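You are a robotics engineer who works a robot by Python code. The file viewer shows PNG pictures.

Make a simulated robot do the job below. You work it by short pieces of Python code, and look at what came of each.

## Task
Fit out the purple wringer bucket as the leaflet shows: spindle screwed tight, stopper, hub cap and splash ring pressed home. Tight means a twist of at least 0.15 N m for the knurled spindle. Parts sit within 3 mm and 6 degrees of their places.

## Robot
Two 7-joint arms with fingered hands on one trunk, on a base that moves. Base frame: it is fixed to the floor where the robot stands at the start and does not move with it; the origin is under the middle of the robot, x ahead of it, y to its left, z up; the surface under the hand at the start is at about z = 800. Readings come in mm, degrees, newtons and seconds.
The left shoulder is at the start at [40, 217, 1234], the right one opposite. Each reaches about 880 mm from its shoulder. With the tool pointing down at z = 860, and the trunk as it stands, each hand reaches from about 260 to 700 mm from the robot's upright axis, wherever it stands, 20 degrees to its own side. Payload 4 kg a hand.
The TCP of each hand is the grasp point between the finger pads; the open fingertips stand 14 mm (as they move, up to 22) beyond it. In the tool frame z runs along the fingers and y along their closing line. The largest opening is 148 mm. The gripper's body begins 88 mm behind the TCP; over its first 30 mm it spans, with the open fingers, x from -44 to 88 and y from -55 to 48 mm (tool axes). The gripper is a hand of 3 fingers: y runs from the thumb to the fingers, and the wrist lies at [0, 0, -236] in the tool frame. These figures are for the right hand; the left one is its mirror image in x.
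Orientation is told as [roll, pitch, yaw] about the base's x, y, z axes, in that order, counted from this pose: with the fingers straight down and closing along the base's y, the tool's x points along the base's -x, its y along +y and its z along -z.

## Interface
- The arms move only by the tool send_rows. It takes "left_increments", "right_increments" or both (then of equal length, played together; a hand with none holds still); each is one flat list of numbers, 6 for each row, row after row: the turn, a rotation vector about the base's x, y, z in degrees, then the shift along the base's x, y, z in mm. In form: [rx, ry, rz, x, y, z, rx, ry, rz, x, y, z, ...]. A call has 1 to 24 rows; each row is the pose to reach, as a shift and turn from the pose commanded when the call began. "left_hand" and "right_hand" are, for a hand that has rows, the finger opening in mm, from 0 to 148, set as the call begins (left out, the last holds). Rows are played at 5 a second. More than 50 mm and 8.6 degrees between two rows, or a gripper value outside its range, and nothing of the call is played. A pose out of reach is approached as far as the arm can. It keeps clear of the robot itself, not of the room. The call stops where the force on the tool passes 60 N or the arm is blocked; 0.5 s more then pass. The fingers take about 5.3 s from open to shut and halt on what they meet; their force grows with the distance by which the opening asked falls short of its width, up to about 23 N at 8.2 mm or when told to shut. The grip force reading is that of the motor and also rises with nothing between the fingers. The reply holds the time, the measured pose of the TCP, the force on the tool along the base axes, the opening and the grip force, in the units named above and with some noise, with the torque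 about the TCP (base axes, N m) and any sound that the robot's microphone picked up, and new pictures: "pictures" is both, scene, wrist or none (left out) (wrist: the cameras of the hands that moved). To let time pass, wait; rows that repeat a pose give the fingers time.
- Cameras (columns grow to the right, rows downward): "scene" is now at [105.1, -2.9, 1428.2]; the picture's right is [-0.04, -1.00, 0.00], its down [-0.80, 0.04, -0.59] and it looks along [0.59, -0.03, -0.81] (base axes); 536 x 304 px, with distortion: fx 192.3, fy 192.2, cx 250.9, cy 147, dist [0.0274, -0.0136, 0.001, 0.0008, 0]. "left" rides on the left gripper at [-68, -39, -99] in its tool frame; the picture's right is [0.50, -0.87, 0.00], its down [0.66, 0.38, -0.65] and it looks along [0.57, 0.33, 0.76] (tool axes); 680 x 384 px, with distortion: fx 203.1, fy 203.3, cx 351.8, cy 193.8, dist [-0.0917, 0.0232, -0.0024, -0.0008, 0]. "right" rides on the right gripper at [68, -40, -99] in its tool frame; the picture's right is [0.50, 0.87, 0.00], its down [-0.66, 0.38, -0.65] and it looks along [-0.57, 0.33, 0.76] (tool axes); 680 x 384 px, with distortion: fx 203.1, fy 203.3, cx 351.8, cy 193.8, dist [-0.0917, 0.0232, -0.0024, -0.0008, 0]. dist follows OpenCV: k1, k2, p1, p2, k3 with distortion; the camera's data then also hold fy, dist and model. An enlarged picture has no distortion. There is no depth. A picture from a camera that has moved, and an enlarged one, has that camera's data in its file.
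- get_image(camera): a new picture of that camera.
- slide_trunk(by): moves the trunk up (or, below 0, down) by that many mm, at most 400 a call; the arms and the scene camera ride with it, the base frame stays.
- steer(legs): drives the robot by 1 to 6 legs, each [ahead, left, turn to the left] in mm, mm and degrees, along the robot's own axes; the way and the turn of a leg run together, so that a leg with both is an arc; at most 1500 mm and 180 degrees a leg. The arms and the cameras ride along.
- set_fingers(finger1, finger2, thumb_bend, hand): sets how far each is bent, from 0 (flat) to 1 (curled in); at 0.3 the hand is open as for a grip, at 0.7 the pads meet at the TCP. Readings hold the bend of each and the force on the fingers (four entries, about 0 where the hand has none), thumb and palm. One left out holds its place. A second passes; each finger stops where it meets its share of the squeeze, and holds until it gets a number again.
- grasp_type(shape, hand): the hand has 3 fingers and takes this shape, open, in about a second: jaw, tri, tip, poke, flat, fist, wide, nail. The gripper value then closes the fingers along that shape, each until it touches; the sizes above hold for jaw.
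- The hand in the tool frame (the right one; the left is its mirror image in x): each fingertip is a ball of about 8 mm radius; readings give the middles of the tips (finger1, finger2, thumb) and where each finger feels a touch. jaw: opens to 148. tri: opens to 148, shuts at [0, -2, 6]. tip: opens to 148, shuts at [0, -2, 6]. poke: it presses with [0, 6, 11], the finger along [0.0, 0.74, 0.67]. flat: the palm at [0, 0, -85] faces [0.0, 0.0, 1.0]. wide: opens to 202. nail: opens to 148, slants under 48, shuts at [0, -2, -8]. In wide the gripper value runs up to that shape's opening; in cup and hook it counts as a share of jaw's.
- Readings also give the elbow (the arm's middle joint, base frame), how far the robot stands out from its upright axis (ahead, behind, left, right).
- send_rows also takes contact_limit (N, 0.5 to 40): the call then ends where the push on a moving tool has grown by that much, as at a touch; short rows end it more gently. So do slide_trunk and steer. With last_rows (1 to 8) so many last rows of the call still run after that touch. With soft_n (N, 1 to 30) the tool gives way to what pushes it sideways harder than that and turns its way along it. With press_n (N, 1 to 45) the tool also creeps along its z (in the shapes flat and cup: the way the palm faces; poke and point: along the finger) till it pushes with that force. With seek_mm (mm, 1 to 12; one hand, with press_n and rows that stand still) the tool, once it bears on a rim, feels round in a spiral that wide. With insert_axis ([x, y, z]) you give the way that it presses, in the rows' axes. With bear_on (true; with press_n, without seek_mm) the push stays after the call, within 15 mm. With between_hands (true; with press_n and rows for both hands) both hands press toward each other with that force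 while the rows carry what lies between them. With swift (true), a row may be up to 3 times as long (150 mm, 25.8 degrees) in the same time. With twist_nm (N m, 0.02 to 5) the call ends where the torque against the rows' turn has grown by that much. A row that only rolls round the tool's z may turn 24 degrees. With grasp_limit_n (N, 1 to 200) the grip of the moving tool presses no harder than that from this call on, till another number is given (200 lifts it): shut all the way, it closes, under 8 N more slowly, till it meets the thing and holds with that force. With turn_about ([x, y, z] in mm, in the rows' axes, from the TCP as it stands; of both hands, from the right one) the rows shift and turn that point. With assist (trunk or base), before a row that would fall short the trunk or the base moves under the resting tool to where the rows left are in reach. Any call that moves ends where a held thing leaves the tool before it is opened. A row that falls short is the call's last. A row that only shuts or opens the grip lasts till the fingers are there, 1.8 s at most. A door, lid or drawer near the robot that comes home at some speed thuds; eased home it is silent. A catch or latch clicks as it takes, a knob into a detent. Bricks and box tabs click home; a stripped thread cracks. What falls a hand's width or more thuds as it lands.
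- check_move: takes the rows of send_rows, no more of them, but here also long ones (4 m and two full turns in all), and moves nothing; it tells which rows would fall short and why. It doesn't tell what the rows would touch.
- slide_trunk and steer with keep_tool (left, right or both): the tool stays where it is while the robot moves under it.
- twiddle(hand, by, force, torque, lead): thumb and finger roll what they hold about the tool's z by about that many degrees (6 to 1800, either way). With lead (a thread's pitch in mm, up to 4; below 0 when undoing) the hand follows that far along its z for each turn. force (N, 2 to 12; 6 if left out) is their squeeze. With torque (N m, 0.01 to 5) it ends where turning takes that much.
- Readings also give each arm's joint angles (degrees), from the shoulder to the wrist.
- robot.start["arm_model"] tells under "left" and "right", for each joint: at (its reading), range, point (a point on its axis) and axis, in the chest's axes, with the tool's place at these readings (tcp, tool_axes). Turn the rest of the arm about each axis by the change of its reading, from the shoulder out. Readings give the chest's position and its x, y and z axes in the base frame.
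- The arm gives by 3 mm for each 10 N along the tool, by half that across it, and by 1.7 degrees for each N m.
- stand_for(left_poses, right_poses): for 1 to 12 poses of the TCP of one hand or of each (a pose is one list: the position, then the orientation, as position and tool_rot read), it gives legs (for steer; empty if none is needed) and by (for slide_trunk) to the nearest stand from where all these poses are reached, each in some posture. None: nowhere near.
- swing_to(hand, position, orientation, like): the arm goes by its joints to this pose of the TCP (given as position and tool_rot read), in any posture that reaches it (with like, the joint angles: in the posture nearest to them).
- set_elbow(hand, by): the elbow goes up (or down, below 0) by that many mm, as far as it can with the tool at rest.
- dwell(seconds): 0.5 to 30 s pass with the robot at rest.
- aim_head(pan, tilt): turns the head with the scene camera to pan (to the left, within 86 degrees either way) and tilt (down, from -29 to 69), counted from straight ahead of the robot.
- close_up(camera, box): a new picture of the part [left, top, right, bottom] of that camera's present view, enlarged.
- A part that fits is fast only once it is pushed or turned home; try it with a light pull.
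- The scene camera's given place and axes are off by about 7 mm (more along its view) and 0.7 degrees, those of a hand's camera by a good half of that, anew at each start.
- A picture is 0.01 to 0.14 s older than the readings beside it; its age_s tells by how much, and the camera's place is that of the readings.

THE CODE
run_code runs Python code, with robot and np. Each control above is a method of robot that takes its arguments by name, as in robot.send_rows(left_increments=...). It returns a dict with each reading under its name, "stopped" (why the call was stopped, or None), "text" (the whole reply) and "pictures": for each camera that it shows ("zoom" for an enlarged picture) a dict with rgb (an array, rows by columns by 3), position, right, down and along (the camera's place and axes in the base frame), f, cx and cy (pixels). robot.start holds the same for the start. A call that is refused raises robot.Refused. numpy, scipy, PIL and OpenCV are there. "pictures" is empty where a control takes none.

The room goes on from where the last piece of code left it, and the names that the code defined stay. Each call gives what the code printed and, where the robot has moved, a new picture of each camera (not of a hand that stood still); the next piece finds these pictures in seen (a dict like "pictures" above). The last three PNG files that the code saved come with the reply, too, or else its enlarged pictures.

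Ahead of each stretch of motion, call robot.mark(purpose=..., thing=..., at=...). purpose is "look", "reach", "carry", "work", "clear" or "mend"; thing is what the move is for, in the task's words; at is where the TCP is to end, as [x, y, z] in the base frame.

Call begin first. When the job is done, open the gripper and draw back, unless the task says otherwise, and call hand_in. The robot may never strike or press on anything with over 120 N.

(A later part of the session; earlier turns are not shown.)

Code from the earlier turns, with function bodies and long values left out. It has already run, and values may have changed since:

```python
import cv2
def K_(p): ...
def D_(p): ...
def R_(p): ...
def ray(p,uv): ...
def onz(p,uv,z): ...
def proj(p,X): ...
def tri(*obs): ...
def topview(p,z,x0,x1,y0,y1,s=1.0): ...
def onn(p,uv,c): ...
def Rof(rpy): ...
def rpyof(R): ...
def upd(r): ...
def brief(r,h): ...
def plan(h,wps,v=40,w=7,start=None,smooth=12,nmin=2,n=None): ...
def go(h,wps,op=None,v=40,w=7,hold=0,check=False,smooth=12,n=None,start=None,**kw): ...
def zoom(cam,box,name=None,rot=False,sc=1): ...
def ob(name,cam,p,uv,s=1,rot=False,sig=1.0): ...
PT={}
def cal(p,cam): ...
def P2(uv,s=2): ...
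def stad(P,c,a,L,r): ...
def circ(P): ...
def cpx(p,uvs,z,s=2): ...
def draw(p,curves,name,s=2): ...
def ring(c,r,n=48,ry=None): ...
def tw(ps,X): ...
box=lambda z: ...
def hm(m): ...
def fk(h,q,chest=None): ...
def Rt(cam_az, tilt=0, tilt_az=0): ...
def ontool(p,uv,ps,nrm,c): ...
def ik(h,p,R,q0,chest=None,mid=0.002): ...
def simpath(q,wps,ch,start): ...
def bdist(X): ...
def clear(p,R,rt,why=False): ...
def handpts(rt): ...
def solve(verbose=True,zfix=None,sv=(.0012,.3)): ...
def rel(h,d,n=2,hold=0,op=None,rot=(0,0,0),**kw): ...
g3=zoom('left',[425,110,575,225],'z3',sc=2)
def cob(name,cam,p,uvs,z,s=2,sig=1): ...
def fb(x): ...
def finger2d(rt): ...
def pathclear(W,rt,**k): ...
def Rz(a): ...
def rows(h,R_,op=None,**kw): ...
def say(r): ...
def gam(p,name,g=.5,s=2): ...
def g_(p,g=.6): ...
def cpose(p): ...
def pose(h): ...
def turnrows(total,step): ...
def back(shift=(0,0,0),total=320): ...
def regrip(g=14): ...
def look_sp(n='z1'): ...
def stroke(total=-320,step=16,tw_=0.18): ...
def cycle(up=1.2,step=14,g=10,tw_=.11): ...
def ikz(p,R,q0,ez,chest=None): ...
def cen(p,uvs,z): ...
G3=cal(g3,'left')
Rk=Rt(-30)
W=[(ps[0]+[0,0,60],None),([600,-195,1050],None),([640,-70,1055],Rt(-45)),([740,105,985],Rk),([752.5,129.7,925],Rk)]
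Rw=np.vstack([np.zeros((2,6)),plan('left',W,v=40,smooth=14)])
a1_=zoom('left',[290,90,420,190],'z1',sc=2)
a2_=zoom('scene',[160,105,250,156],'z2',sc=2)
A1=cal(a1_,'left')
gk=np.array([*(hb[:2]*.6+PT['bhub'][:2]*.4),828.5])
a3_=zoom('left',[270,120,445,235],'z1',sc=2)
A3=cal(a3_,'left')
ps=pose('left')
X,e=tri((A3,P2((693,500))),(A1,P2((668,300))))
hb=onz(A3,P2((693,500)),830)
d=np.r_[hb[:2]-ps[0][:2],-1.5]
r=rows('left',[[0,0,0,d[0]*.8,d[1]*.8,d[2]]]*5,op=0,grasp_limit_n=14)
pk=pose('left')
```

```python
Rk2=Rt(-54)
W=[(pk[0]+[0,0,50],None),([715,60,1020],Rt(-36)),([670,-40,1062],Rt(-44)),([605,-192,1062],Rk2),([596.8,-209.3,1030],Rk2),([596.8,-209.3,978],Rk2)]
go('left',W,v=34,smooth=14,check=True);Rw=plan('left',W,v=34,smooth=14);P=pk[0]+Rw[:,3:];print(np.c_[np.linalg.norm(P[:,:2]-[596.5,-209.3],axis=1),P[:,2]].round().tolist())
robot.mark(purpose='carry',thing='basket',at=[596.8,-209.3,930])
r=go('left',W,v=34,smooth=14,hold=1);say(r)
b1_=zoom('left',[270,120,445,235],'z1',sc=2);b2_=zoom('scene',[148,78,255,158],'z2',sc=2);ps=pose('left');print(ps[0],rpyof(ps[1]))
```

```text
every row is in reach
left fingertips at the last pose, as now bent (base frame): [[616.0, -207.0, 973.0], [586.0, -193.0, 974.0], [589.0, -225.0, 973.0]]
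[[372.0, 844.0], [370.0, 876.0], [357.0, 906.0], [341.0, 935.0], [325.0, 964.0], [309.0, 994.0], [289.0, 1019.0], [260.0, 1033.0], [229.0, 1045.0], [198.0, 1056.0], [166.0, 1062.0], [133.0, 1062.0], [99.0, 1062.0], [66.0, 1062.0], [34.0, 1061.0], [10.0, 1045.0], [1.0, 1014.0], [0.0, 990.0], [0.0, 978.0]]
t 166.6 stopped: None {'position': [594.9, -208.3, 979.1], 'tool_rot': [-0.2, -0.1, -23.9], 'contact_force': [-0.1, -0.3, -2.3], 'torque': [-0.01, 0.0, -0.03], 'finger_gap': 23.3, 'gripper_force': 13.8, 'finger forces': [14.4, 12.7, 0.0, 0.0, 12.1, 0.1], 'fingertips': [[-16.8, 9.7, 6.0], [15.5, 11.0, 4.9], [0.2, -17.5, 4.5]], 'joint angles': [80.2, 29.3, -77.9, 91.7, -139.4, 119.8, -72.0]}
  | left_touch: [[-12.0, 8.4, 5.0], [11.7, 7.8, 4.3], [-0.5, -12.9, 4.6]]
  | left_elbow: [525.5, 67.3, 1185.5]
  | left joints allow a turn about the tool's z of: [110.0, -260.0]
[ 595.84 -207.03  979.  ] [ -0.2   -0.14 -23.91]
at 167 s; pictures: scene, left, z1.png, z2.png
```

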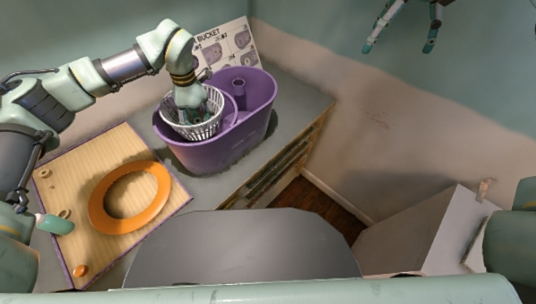

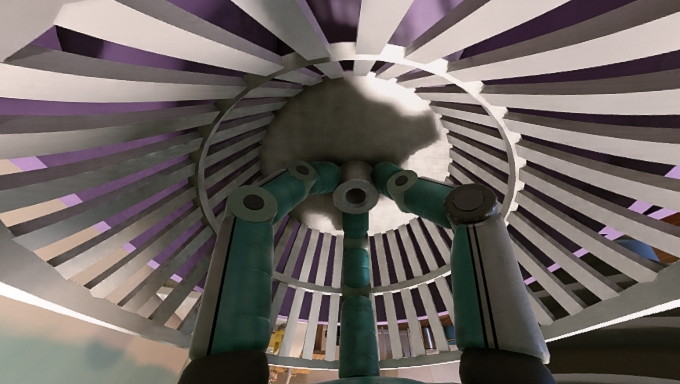

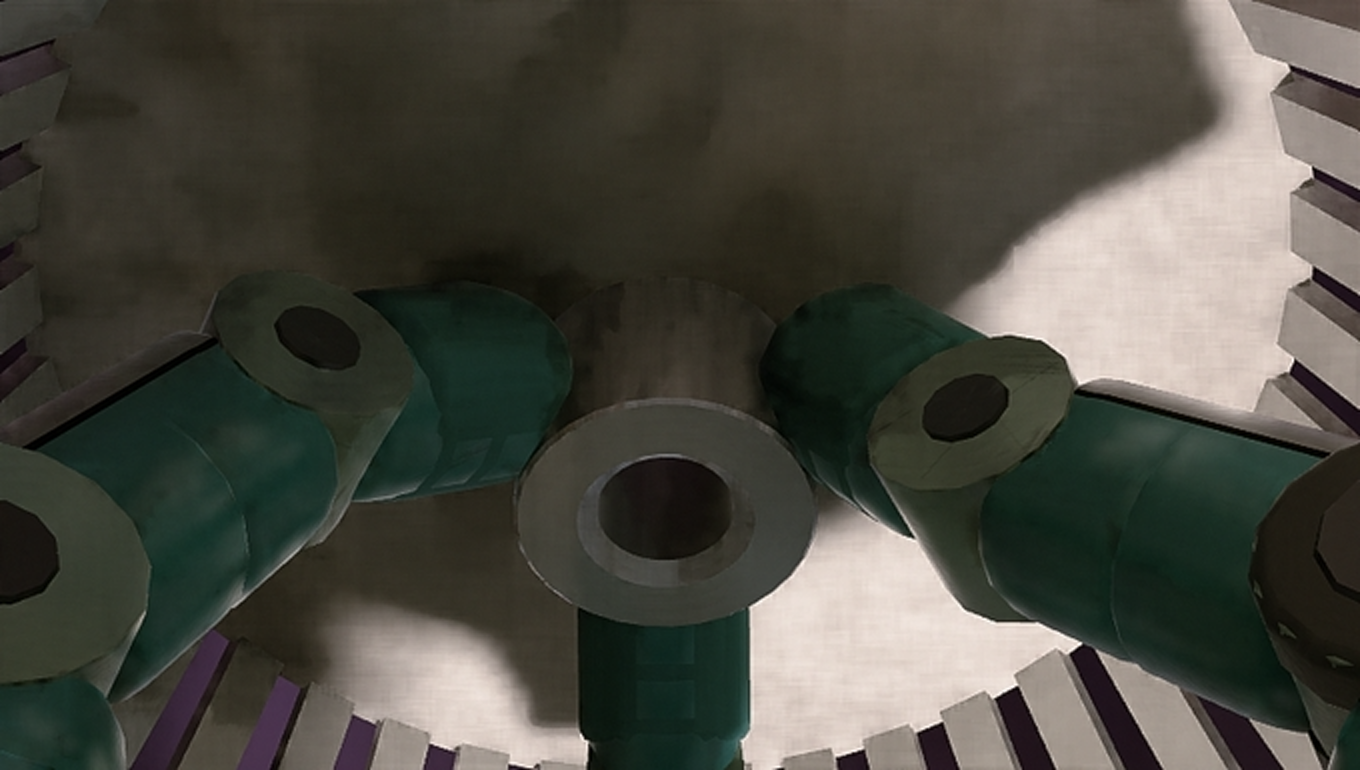

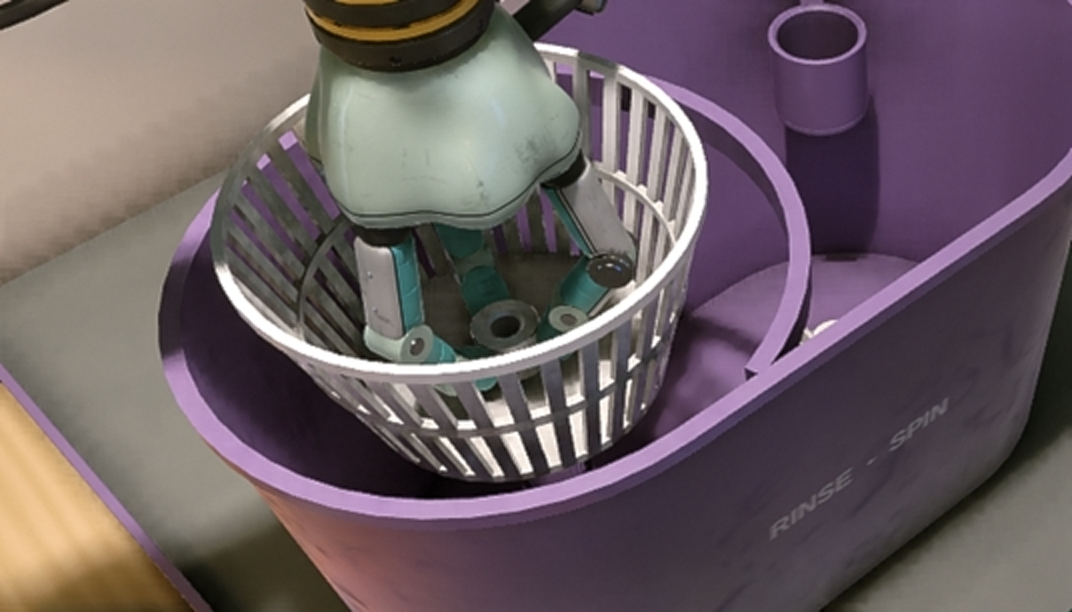

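```python
b3_=zoom('scene',[160,105,250,156],'z1',sc=2)
Ba=cal(b2_,'scene');Aa=cal(a2_,'scene');B1_=cal(b1_,'left')
H,e=tri((Ba,P2((504,324))),(B1_,P2((666,520))));print('hub',H,e,onz(B1_,P2((666,520)),980.5),onz(Ba,P2((504,324)),980.5))
print('spindle',onz(Aa,P2((485,265)),943),onz(Aa,P2((510,347)),908.5))
print('mark',onz(Ba,P2((745,370)),1015),onz(Aa,P2((825,245)),1015))
print(cpx(Ba,[(211,240),(250,310),(340,362),(440,368),(560,345),(670,268),(707,185),(660,90),(570,48),(270,125)],1051.5))
A=cv2.cvtColor(a2_['rgb'],cv2.COLOR_RGB2GRAY).astype(np.float32);B=cv2.cvtColor(b3_['rgb'],cv2.COLOR_RGB2GRAY).astype(np.float32)
print(cv2.phaseCorrelate(A[20:290,390:536].copy(),B[20:290,390:536].copy(),cv2.createHanningWindow((146,270),cv2.CV_32F)),a2_['position'],b3_['position'],a2_['along'],b3_['along'])
```

```text
hub [ 596.3 -206.6  981.6] [0.1, 0.1] [ 595.65 -205.73  980.5 ] [ 597.38 -206.71  980.5 ]
spindle [ 597.64 -209.08  943.  ] [ 596.71 -208.94  908.5 ]
mark [ 503.   -280.93 1015.  ] [ 502.89 -280.87 1015.  ]
(array([ 597.82, -207.81,   90.15]), array([ 1.2, -1.1,  0.2, -1. ,  0.8,  0.3,  0.3, -0.7, -0. , -0. ]))
((-1.2749078166925187, 4.600857881428681), 1.004197745617525) [ 143.1 -182.  1427.5] [ 143.  -183.8 1431.1] [ 0.54 -0.24 -0.81] [ 0.54 -0.24 -0.81]
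at 167 s; pictures: z1.png
```

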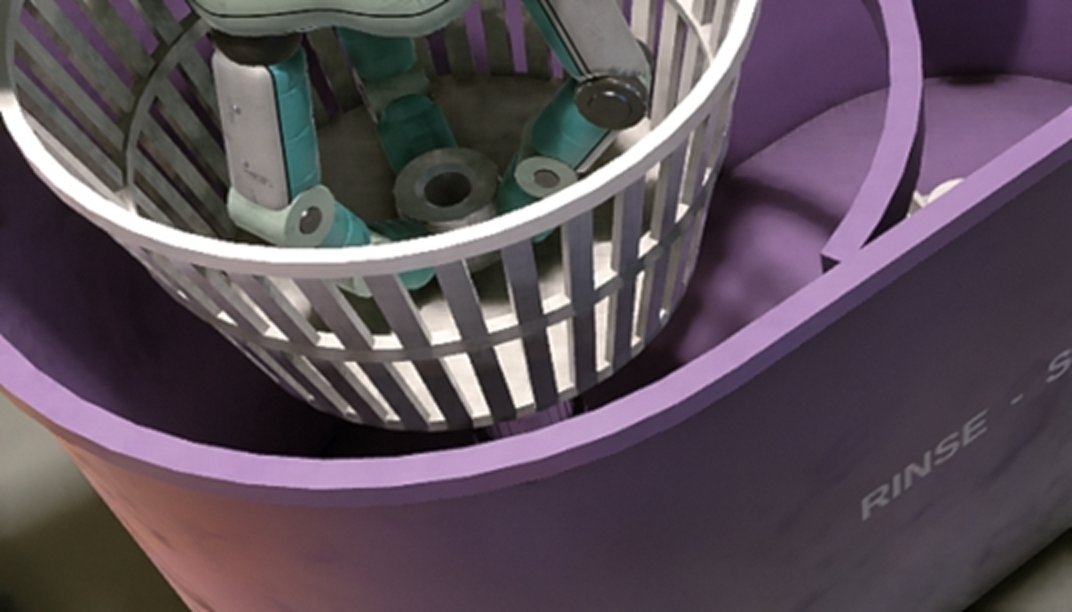

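```python
r=rows('left',[[0,0,0,.6,-2.3,-z] for z in (4,8,11,14,17,20,24,29,34,39,43,46,48,50,52,54)],contact_limit=4.5)
c1_=zoom('left',[270,120,445,255],'z1',sc=2);c2_=zoom('scene',[148,78,255,158],'z2',sc=2);ps=pose('left');print(ps[0],rpyof(ps[1]))
```

```text
t 170.5 stopped: stopped in row 16 (left hand): the force on the tool changed by as much as was asked; the commanded pose now lies on the row's line, as far along as the tool got {'position': [597.7, -210.9, 929.9], 'tool_rot': [-0.1, 0.0, -23.9], 'contact_force': [-2.1, 0.3, -0.2], 'torque': [0.0, 0.02, -0.01], 'finger_gap': 22.7, 'gripper_force': 14.0, 'finger forces': [13.2, 13.4, 0.1, 0.0, 11.9, 0.1], 'fingertips': [[-16.1, 10.5, 6.0], [15.5, 11.0, 4.9], [0.9, -17.6, 4.8]], 'joint angles': [75.3, 28.4, -78.1, 89.8, -141.6, 115.7, -71.2]}
  | left_touch: [[-13.0, 7.6, 5.3], [11.4, 7.9, 4.9], [-0.3, -12.8, 5.1]]
  | left_elbow: [522.6, 61.2, 1155.3]
  | left joints allow a turn about the tool's z of: [110.0, -260.0]
  | stopped in row 16 (left hand): the force on the tool changed by as much as was asked; the commanded pose now lies on the row's line, as far along as the tool got
[ 598.25 -210.68  930.09] [ -0.21  -0.06 -24.04]
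at 170 s; pictures: scene, left, z1.png, z2.png
```

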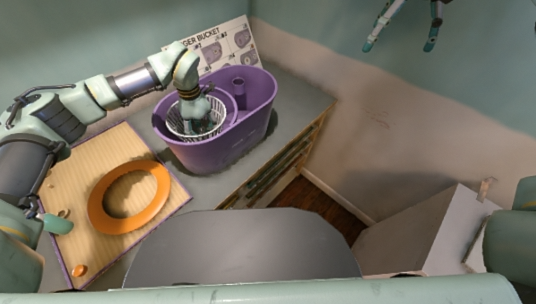

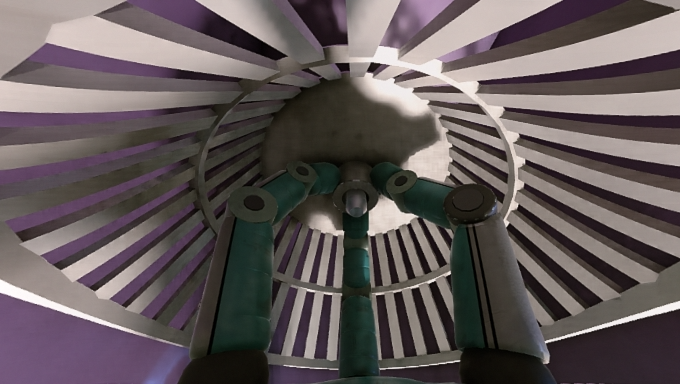

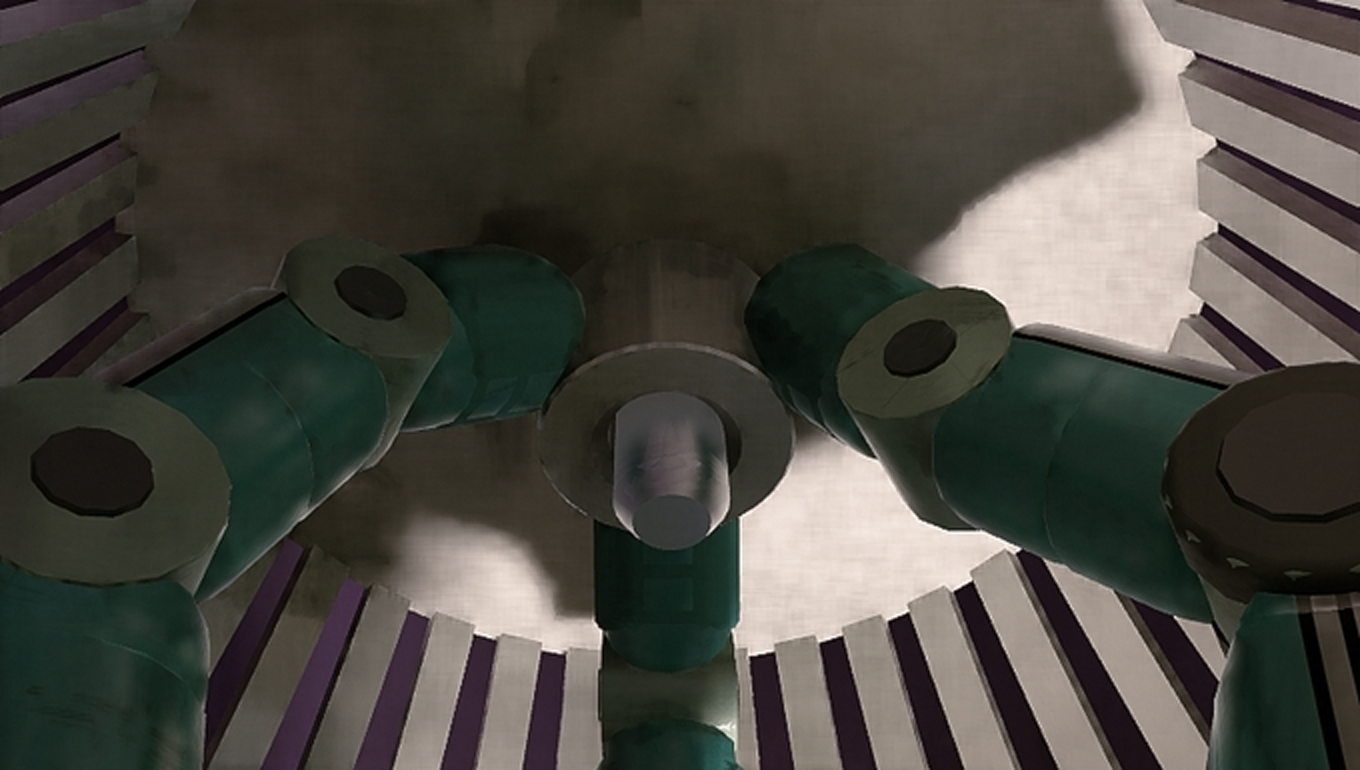

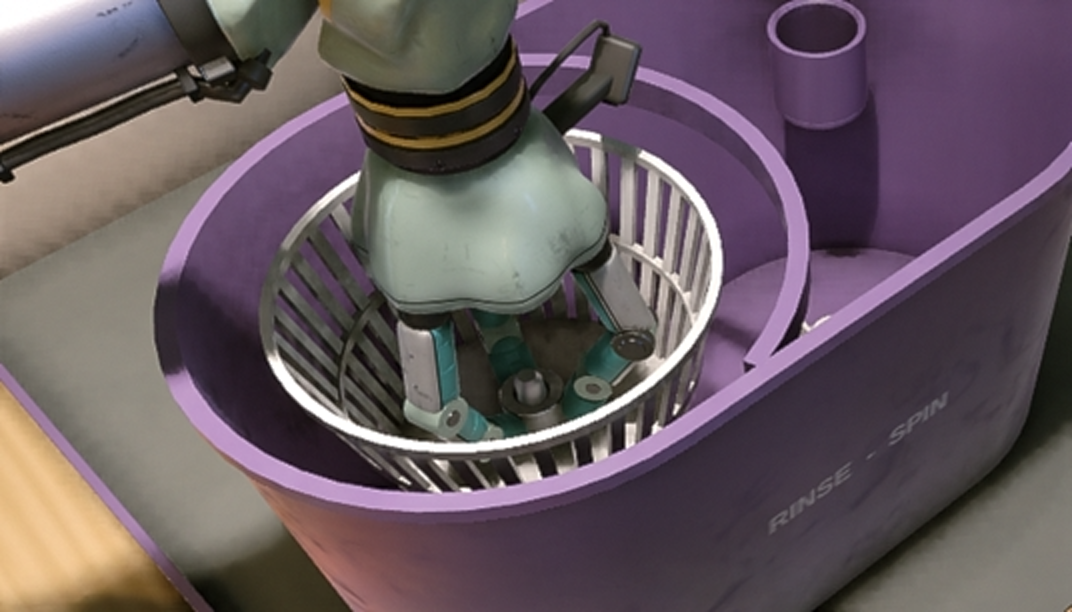

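```python
ps=pose('left');Rc_=Rt(-14)
W=[(ps[0]+[-.8,.3,80],None),([590,-185,1052],None),([530,-60,1050],Rt(-42)),([385,185,915],Rc_),([355.2,209.5,865],Rc_)]
pathclear(W,28,smooth=14);go('left',W+[([355.2,209.5,823],Rc_)],v=42,smooth=14,check=True)
```

```text
least room 21.1 at [ 534.6   -69.92 1049.41] [('wall', 'finger', 21.1), ('arc', 'finger', 21.1), ('holder', 'cam', 314.4)]
every row is in reach
left fingertips at the last pose, as now bent (base frame): [[366.0, 224.0, 816.0], [335.0, 214.0, 817.0], [358.0, 193.0, 817.0]]
at 170 s; pictures: scene
```

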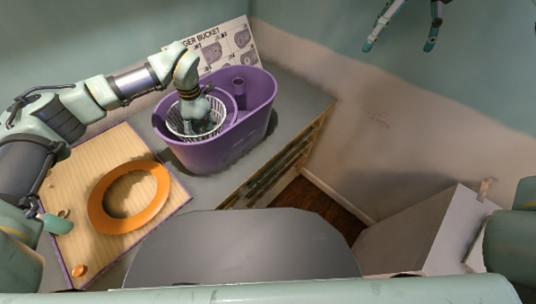

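```python
Rw=np.vstack([[[0,0,0,-.5,.1,0]]*2,plan('left',W,v=40,smooth=14)])
robot.mark(purpose='reach',thing='hub cap',at=[355.2,209.5,823])
r=rows('left',Rw,op=40)
d1_=zoom('left',[280,100,430,215],'z1',sc=2);d2_=zoom('scene',[160,95,250,146],'z2',sc=2);ps=pose('left');print(ps[0],rpyof(ps[1]))
```

```text
t 176.7 stopped: None {'position': [354.0, 208.0, 865.3], 'tool_rot': [0.1, 0.4, 15.7], 'contact_force': [-0.4, -0.5, -0.7], 'torque': [0.0, 0.0, -0.01], 'finger_gap': 40.4, 'gripper_force': 0.0, 'finger forces': [0.0, 0.1, 0.0, 0.0, 0.1, 0.0], 'fingertips': [[-23.8, 14.2, 6.8], [24.2, 14.0, 6.7], [0.1, -28.2, 6.7]], 'joint angles': [44.0, 105.7, -92.0, 141.6, -140.1, 62.4, -22.5]}
  | left_elbow: [252.3, 396.7, 1284.4]
  | left joints allow a turn about the tool's z of: [200.0, -250.0]
[354.31 209.2  866.04] [ 0.04  0.17 15.64]
at 177 s; pictures: scene, left, z1.png, z2.png
```

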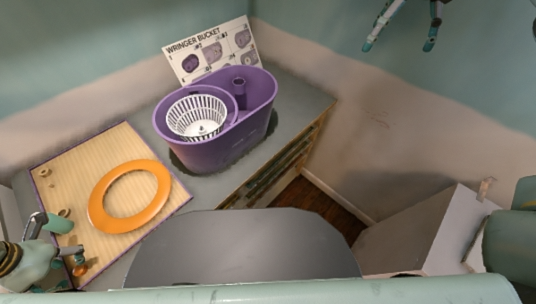

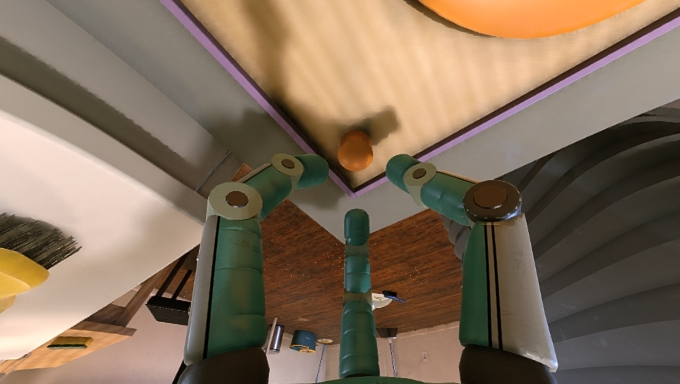

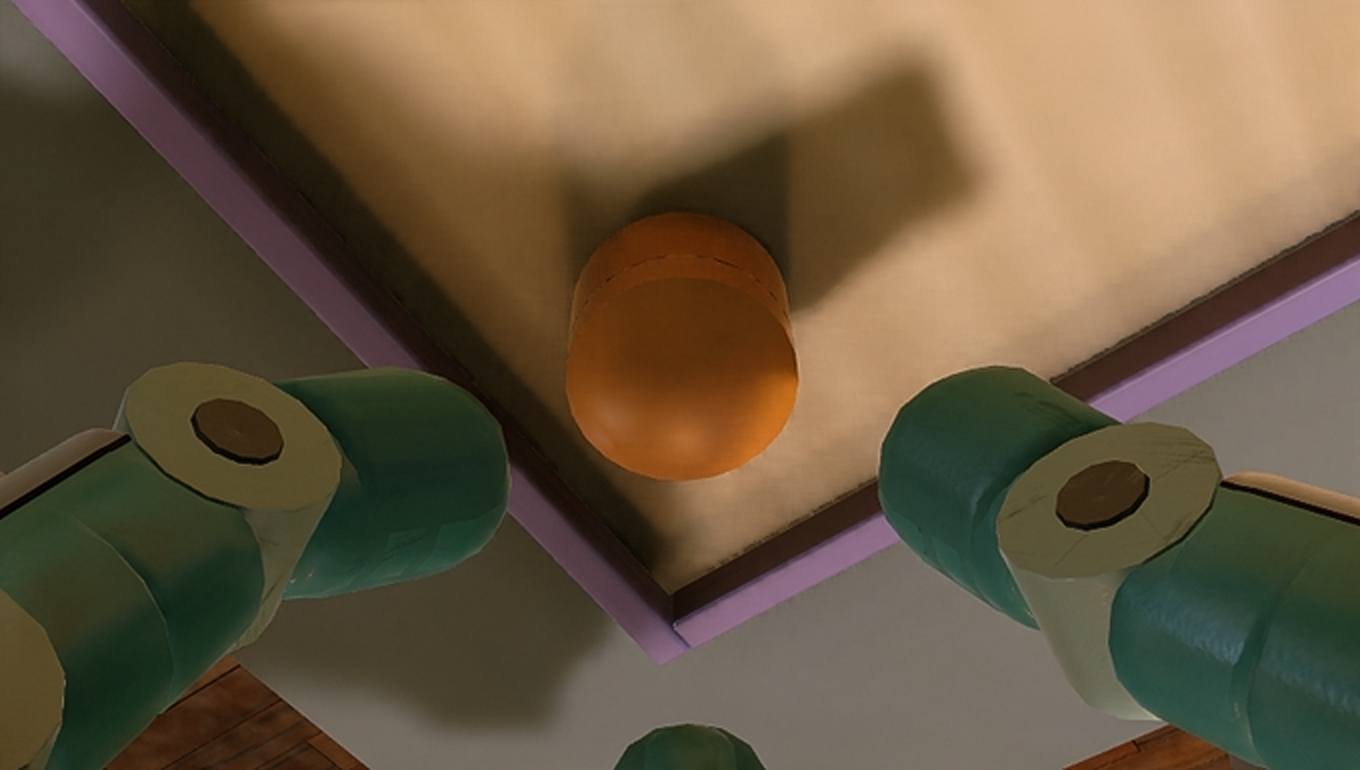

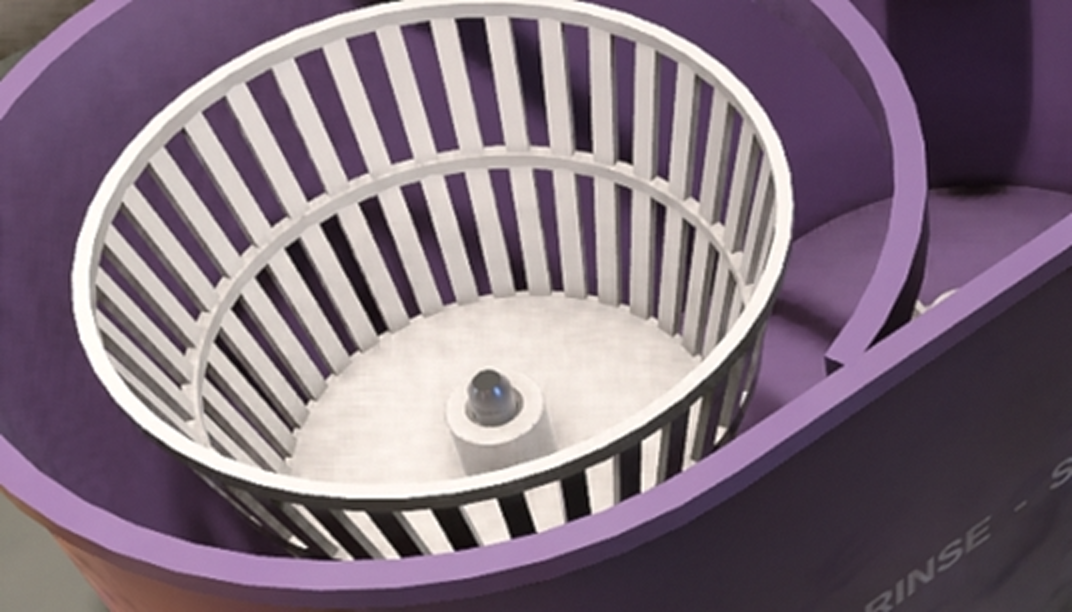

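```python
D1_=cal(d1_,'left');cc,res=cpx(D1_,[(567,372),(600,306),(682,277),(765,306),(798,372)],823.3);print(cc,res,cpx(D1_,[(573,300),(605,241),(682,212),(757,241),(790,300)],807))
gc=np.array([*(cc[:2]*.7+np.array([355.2,209.5])*.3),824.5])
r=go('left',[(gc,Rc_)],v=14,hold=1,op=38);say(r)
d3_=zoom('left',[270,120,445,235],'z1',sc=2);print(pose('left')[0],gc)
```

```text
[355.42 209.06  13.37] [-0.   0.1 -0.1  0.   0. ] (array([355.28, 209.01,  13.62]), array([-0. ,  0. ,  0.1, -0.1,  0.1]))
t 178.1 stopped: None {'position': [355.6, 207.9, 822.0], 'tool_rot': [-0.2, 0.0, 16.0], 'contact_force': [0.5, -1.0, -0.2], 'torque': [-0.01, 0.0, -0.02], 'finger_gap': 38.3, 'gripper_force': 0.1, 'finger forces': [0.1, 0.1, 0.0, 0.0, 0.0, 0.1], 'fingertips': [[-22.6, 12.7, 6.0], [22.7, 13.2, 5.2], [-0.2, -26.9, 6.3]], 'joint angles': [42.2, 100.0, -97.4, 136.9, -147.0, 57.6, -15.2]}
  | left_elbow: [276.6, 393.9, 1255.7]
  | left joints allow a turn about the tool's z of: [160.0, -210.0]
[356.81 207.14 822.73] [355.35 209.2  824.5 ]
at 178 s; pictures: scene, left, z1.png
```

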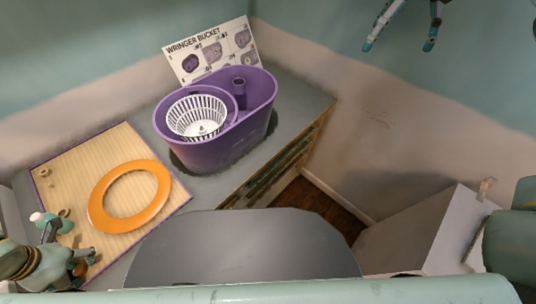

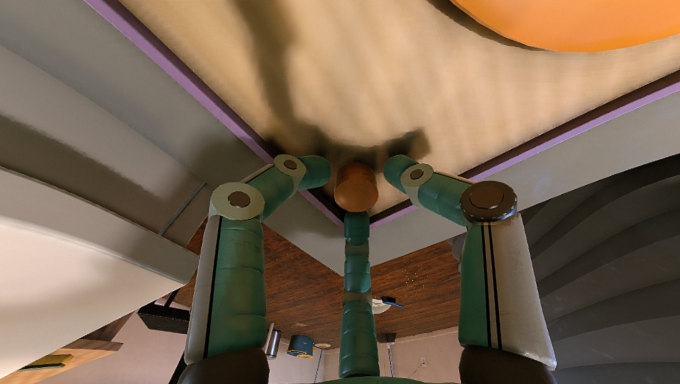

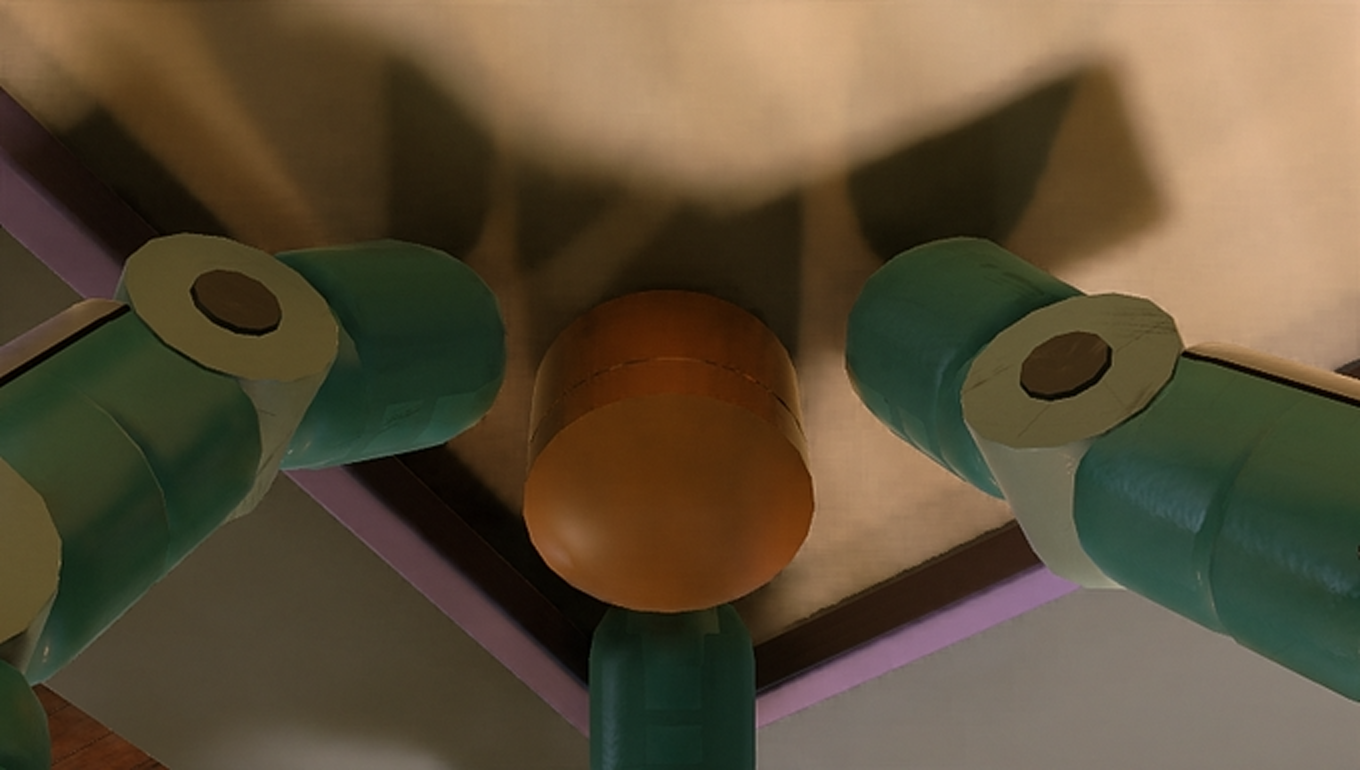

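```python
r=rows('left',[[0,0,0,-.7,.9,.5]]*5,op=0,grasp_limit_n=18)
d4_=zoom('left',[270,120,445,235],'z1',sc=2);pc_=pose('left');print(pc_[0],rpyof(pc_[1]))
Rc2=Rt(-54)
W=[(pc_[0]+[0,0,30],None),([420,150,950],Rt(-22)),([520,-50,1052],Rt(-42)),([590,-192,1052],Rc2),([597.3,-209.8,1020],Rc2),([597.3,-209.8,970],Rc2)]
pathclear(W,20,smooth=14);go('left',W,v=38,smooth=14,check=True)
```

```text
t 179.6 stopped: None {'position': [353.7, 209.0, 823.1], 'tool_rot': [-0.2, 0.0, 16.1], 'contact_force': [-0.2, 0.4, 0.2], 'torque': [-0.03, 0.01, -0.02], 'finger_gap': 22.7, 'gripper_force': 12.7, 'finger forces': [10.7, 10.3, 0.0, 0.0, 11.2, 0.1], 'fingertips': [[-16.0, 9.8, 4.9], [16.9, 9.7, 4.5], [-0.2, -15.2, 4.7]], 'joint angles': [42.1, 100.3, -97.5, 137.0, -147.0, 57.4, -15.2]}
  | left_mean force: [-0.09, -0.24, 0.17]
  | left_touch: [[-11.2, 6.6, 5.4], [12.6, 8.3, 5.5], [0.0, -10.5, 4.6]]
  | left_elbow: [273.9, 399.2, 1254.6]
  | left joints allow a turn about the tool's z of: [160.0, -210.0]
[355.89 210.64 822.95] [-0.29 -0.13 16.21]
least room 23.2 at [ 536.32  -83.12 1051.99] [('wall', 'finger', 23.2), ('arc', 'finger', 23.2), ('holder', 'cam', 304.6)]
every row is in reach
left fingertips at the last pose, as now bent (base frame): [[614.0, -208.0, 965.0], [584.0, -195.0, 965.0], [589.0, -225.0, 965.0]]
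at 180 s; pictures: scene, left, z1.png
```

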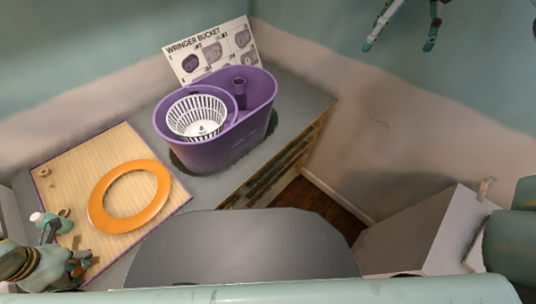

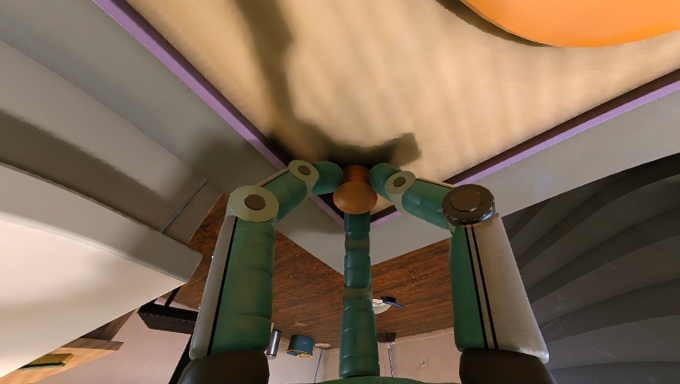

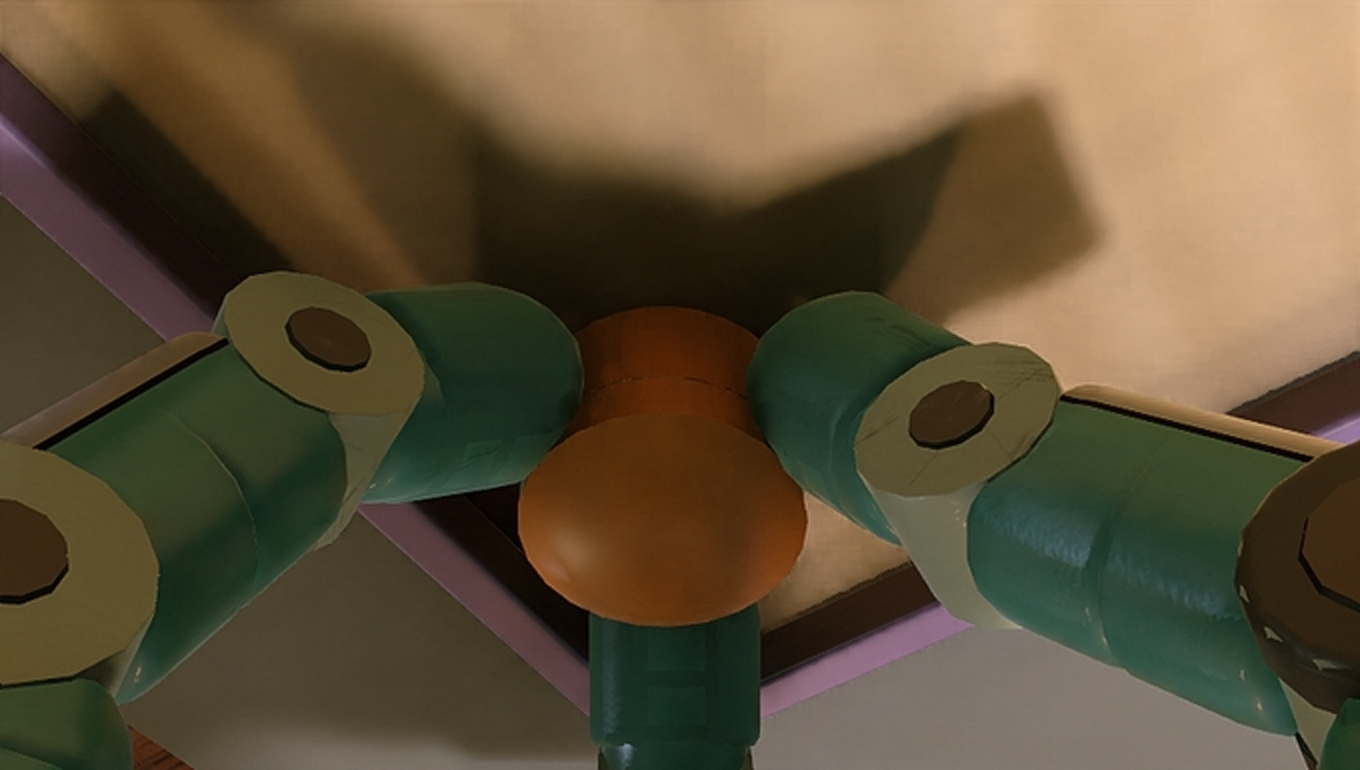

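```python
robot.mark(purpose='carry',thing='hub cap',at=[597.3,-209.8,948])
r=go('left',W,v=38,smooth=14,hold=1);say(r)
e1_=zoom('left',[280,110,430,225],'z1',sc=2);e2_=zoom('scene',[160,95,250,146],'z2',sc=2);ps=pose('left');print(ps[0],rpyof(ps[1]))
```

```text
t 184.9 stopped: None {'position': [597.5, -209.7, 973.0], 'tool_rot': [0.5, 0.0, -23.8], 'contact_force': [0.0, -0.4, 0.3], 'torque': [0.01, 0.01, 0.0], 'finger_gap': 23.1, 'gripper_force': 12.8, 'finger forces': [11.9, 12.1, 0.1, 0.0, 11.2, 0.1], 'fingertips': [[-15.8, 9.1, 5.1], [16.9, 9.7, 4.5], [0.4, -16.8, 4.4]], 'joint angles': [79.8, 28.7, -77.7, 91.0, -140.6, 120.7, -72.7]}
  | left_touch: [[-11.0, 7.3, 5.2], [13.6, 7.0, 3.9], [0.0, -12.5, 4.3]]
  | left_elbow: [523.2, 64.2, 1182.3]
  | left joints allow a turn about the tool's z of: [110.0, -260.0]
[ 597.36 -209.93  974.25] [  0.27   0.05 -23.81]
at 185 s; pictures: scene, left, z1.png, z2.png
```

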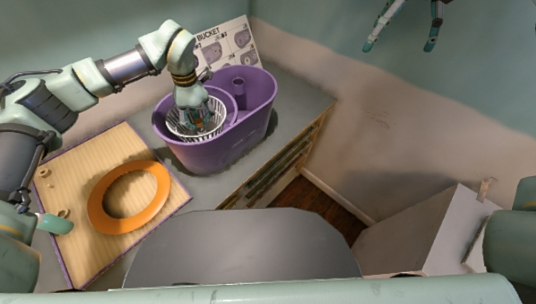

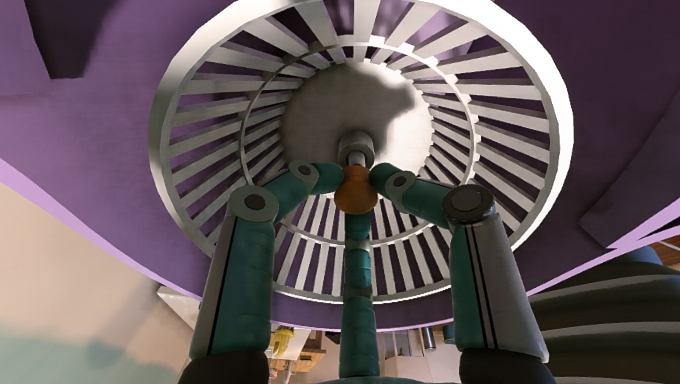

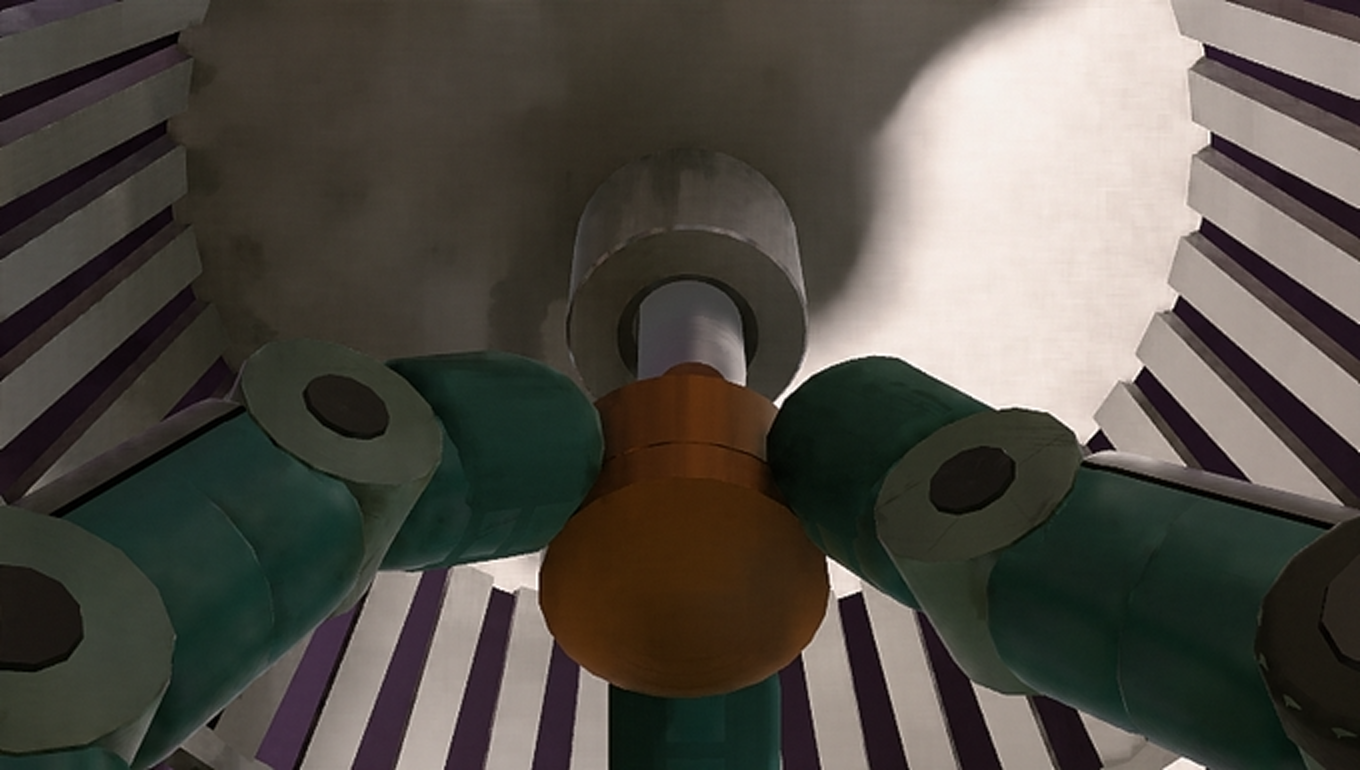

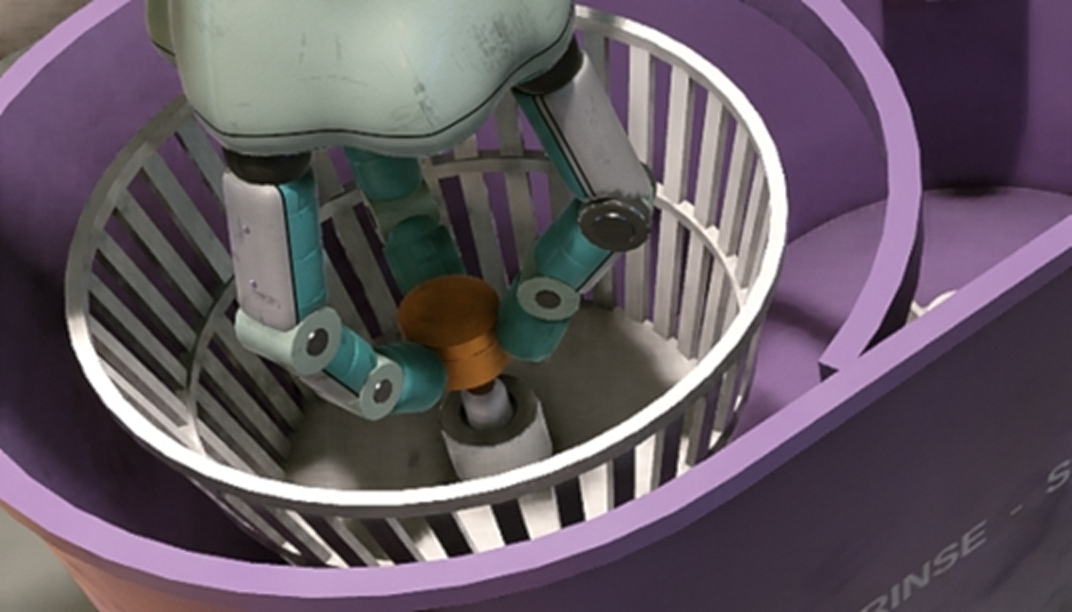

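```python
E1_=cal(e1_,'left');E2_=cal(e2_,'scene')
uc,cc=cen(E1_,[(540,585),(580,510),(685,477),(790,512),(830,585)],976);us,cs=cen(E2_,[(399,322),(415,343),(450,345),(485,330),(500,303)],976)
uh,ch_=cen(E1_,[(640,322),(655,291),(690,280),(725,291),(742,322)],931.5)
print(cc,cs,ch_)
Cc,e=tri((E1_,uc),(E2_,us));Hh,e2=tri((E1_,uh),(E2_,P2((489,408))));print(Cc,e,Hh,e2)
print(cpx(E1_,[(600,402),(640,380),(685,372),(730,380),(772,402)],Cc[2]-16.3))
```

```text
[ 596.95 -208.4    13.2 ] [ 595.93 -206.89   13.4 ] [ 596.76 -210.19    5.93]
[ 596.5 -207.3  975.1] [0.4, 0.4] [ 597.5 -210.1  932.9] [0.8, 0.8]
(array([ 597.12, -209.05,   11.91]), array([-0. , -0. ,  0.1, -0.1,  0. ]))
at 185 s; pictures: none, as the robot has not moved
```

```python
robot.mark(purpose='work',thing='hub cap',at=[597.7,-212,948])
r=rows('left',[[0,0,0,.4,-2.1,-z] for z in (4,8,11,14,16,18,20,22,24,26,28,30,32)],contact_limit=10)
e3_=zoom('left',[280,110,430,225],'z1',sc=2);e4_=zoom('scene',[160,95,250,146],'z2',sc=2);ps=pose('left');print(ps[0],rpyof(ps[1]))
```

```text
t 187.8 stopped: stopped in row 12 (left hand): the force on the tool changed by as much as was asked; the commanded pose now lies on the row's line, as far along as the tool got {'position': [596.2, -212.1, 948.0], 'tool_rot': [0.5, -0.3, -23.8], 'contact_force': [0.6, 2.6, 1.4], 'torque': [0.0, -0.02, -0.04], 'finger_gap': 24.3, 'gripper_force': 18.0, 'finger forces': [17.7, 17.4, 0.0, 0.0, 15.0, 0.0], 'fingertips': [[-16.0, 9.8, 5.7], [17.1, 10.1, 4.3], [0.2, -16.2, 4.4]], 'joint angles': [76.6, 27.9, -76.9, 90.4, -143.1, 119.4, -72.3]}
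  | left_touch: [[-11.8, 7.2, 4.1], [12.5, 8.3, 4.1], [-0.3, -10.6, 4.4]]
  | left_elbow: [525.5, 59.3, 1161.6]
  | left joints allow a turn about the tool's z of: [110.0, -260.0]
  | heard: snap
  | stopped in row 12 (left hand): the force on the tool changed by as much as was asked; the commanded pose now lies on the row's line, as far along as the tool got
[ 597.77 -212.4   948.45] [  0.48  -0.24 -23.81]
at 188 s; pictures: scene, left, z1.png, z2.png
```

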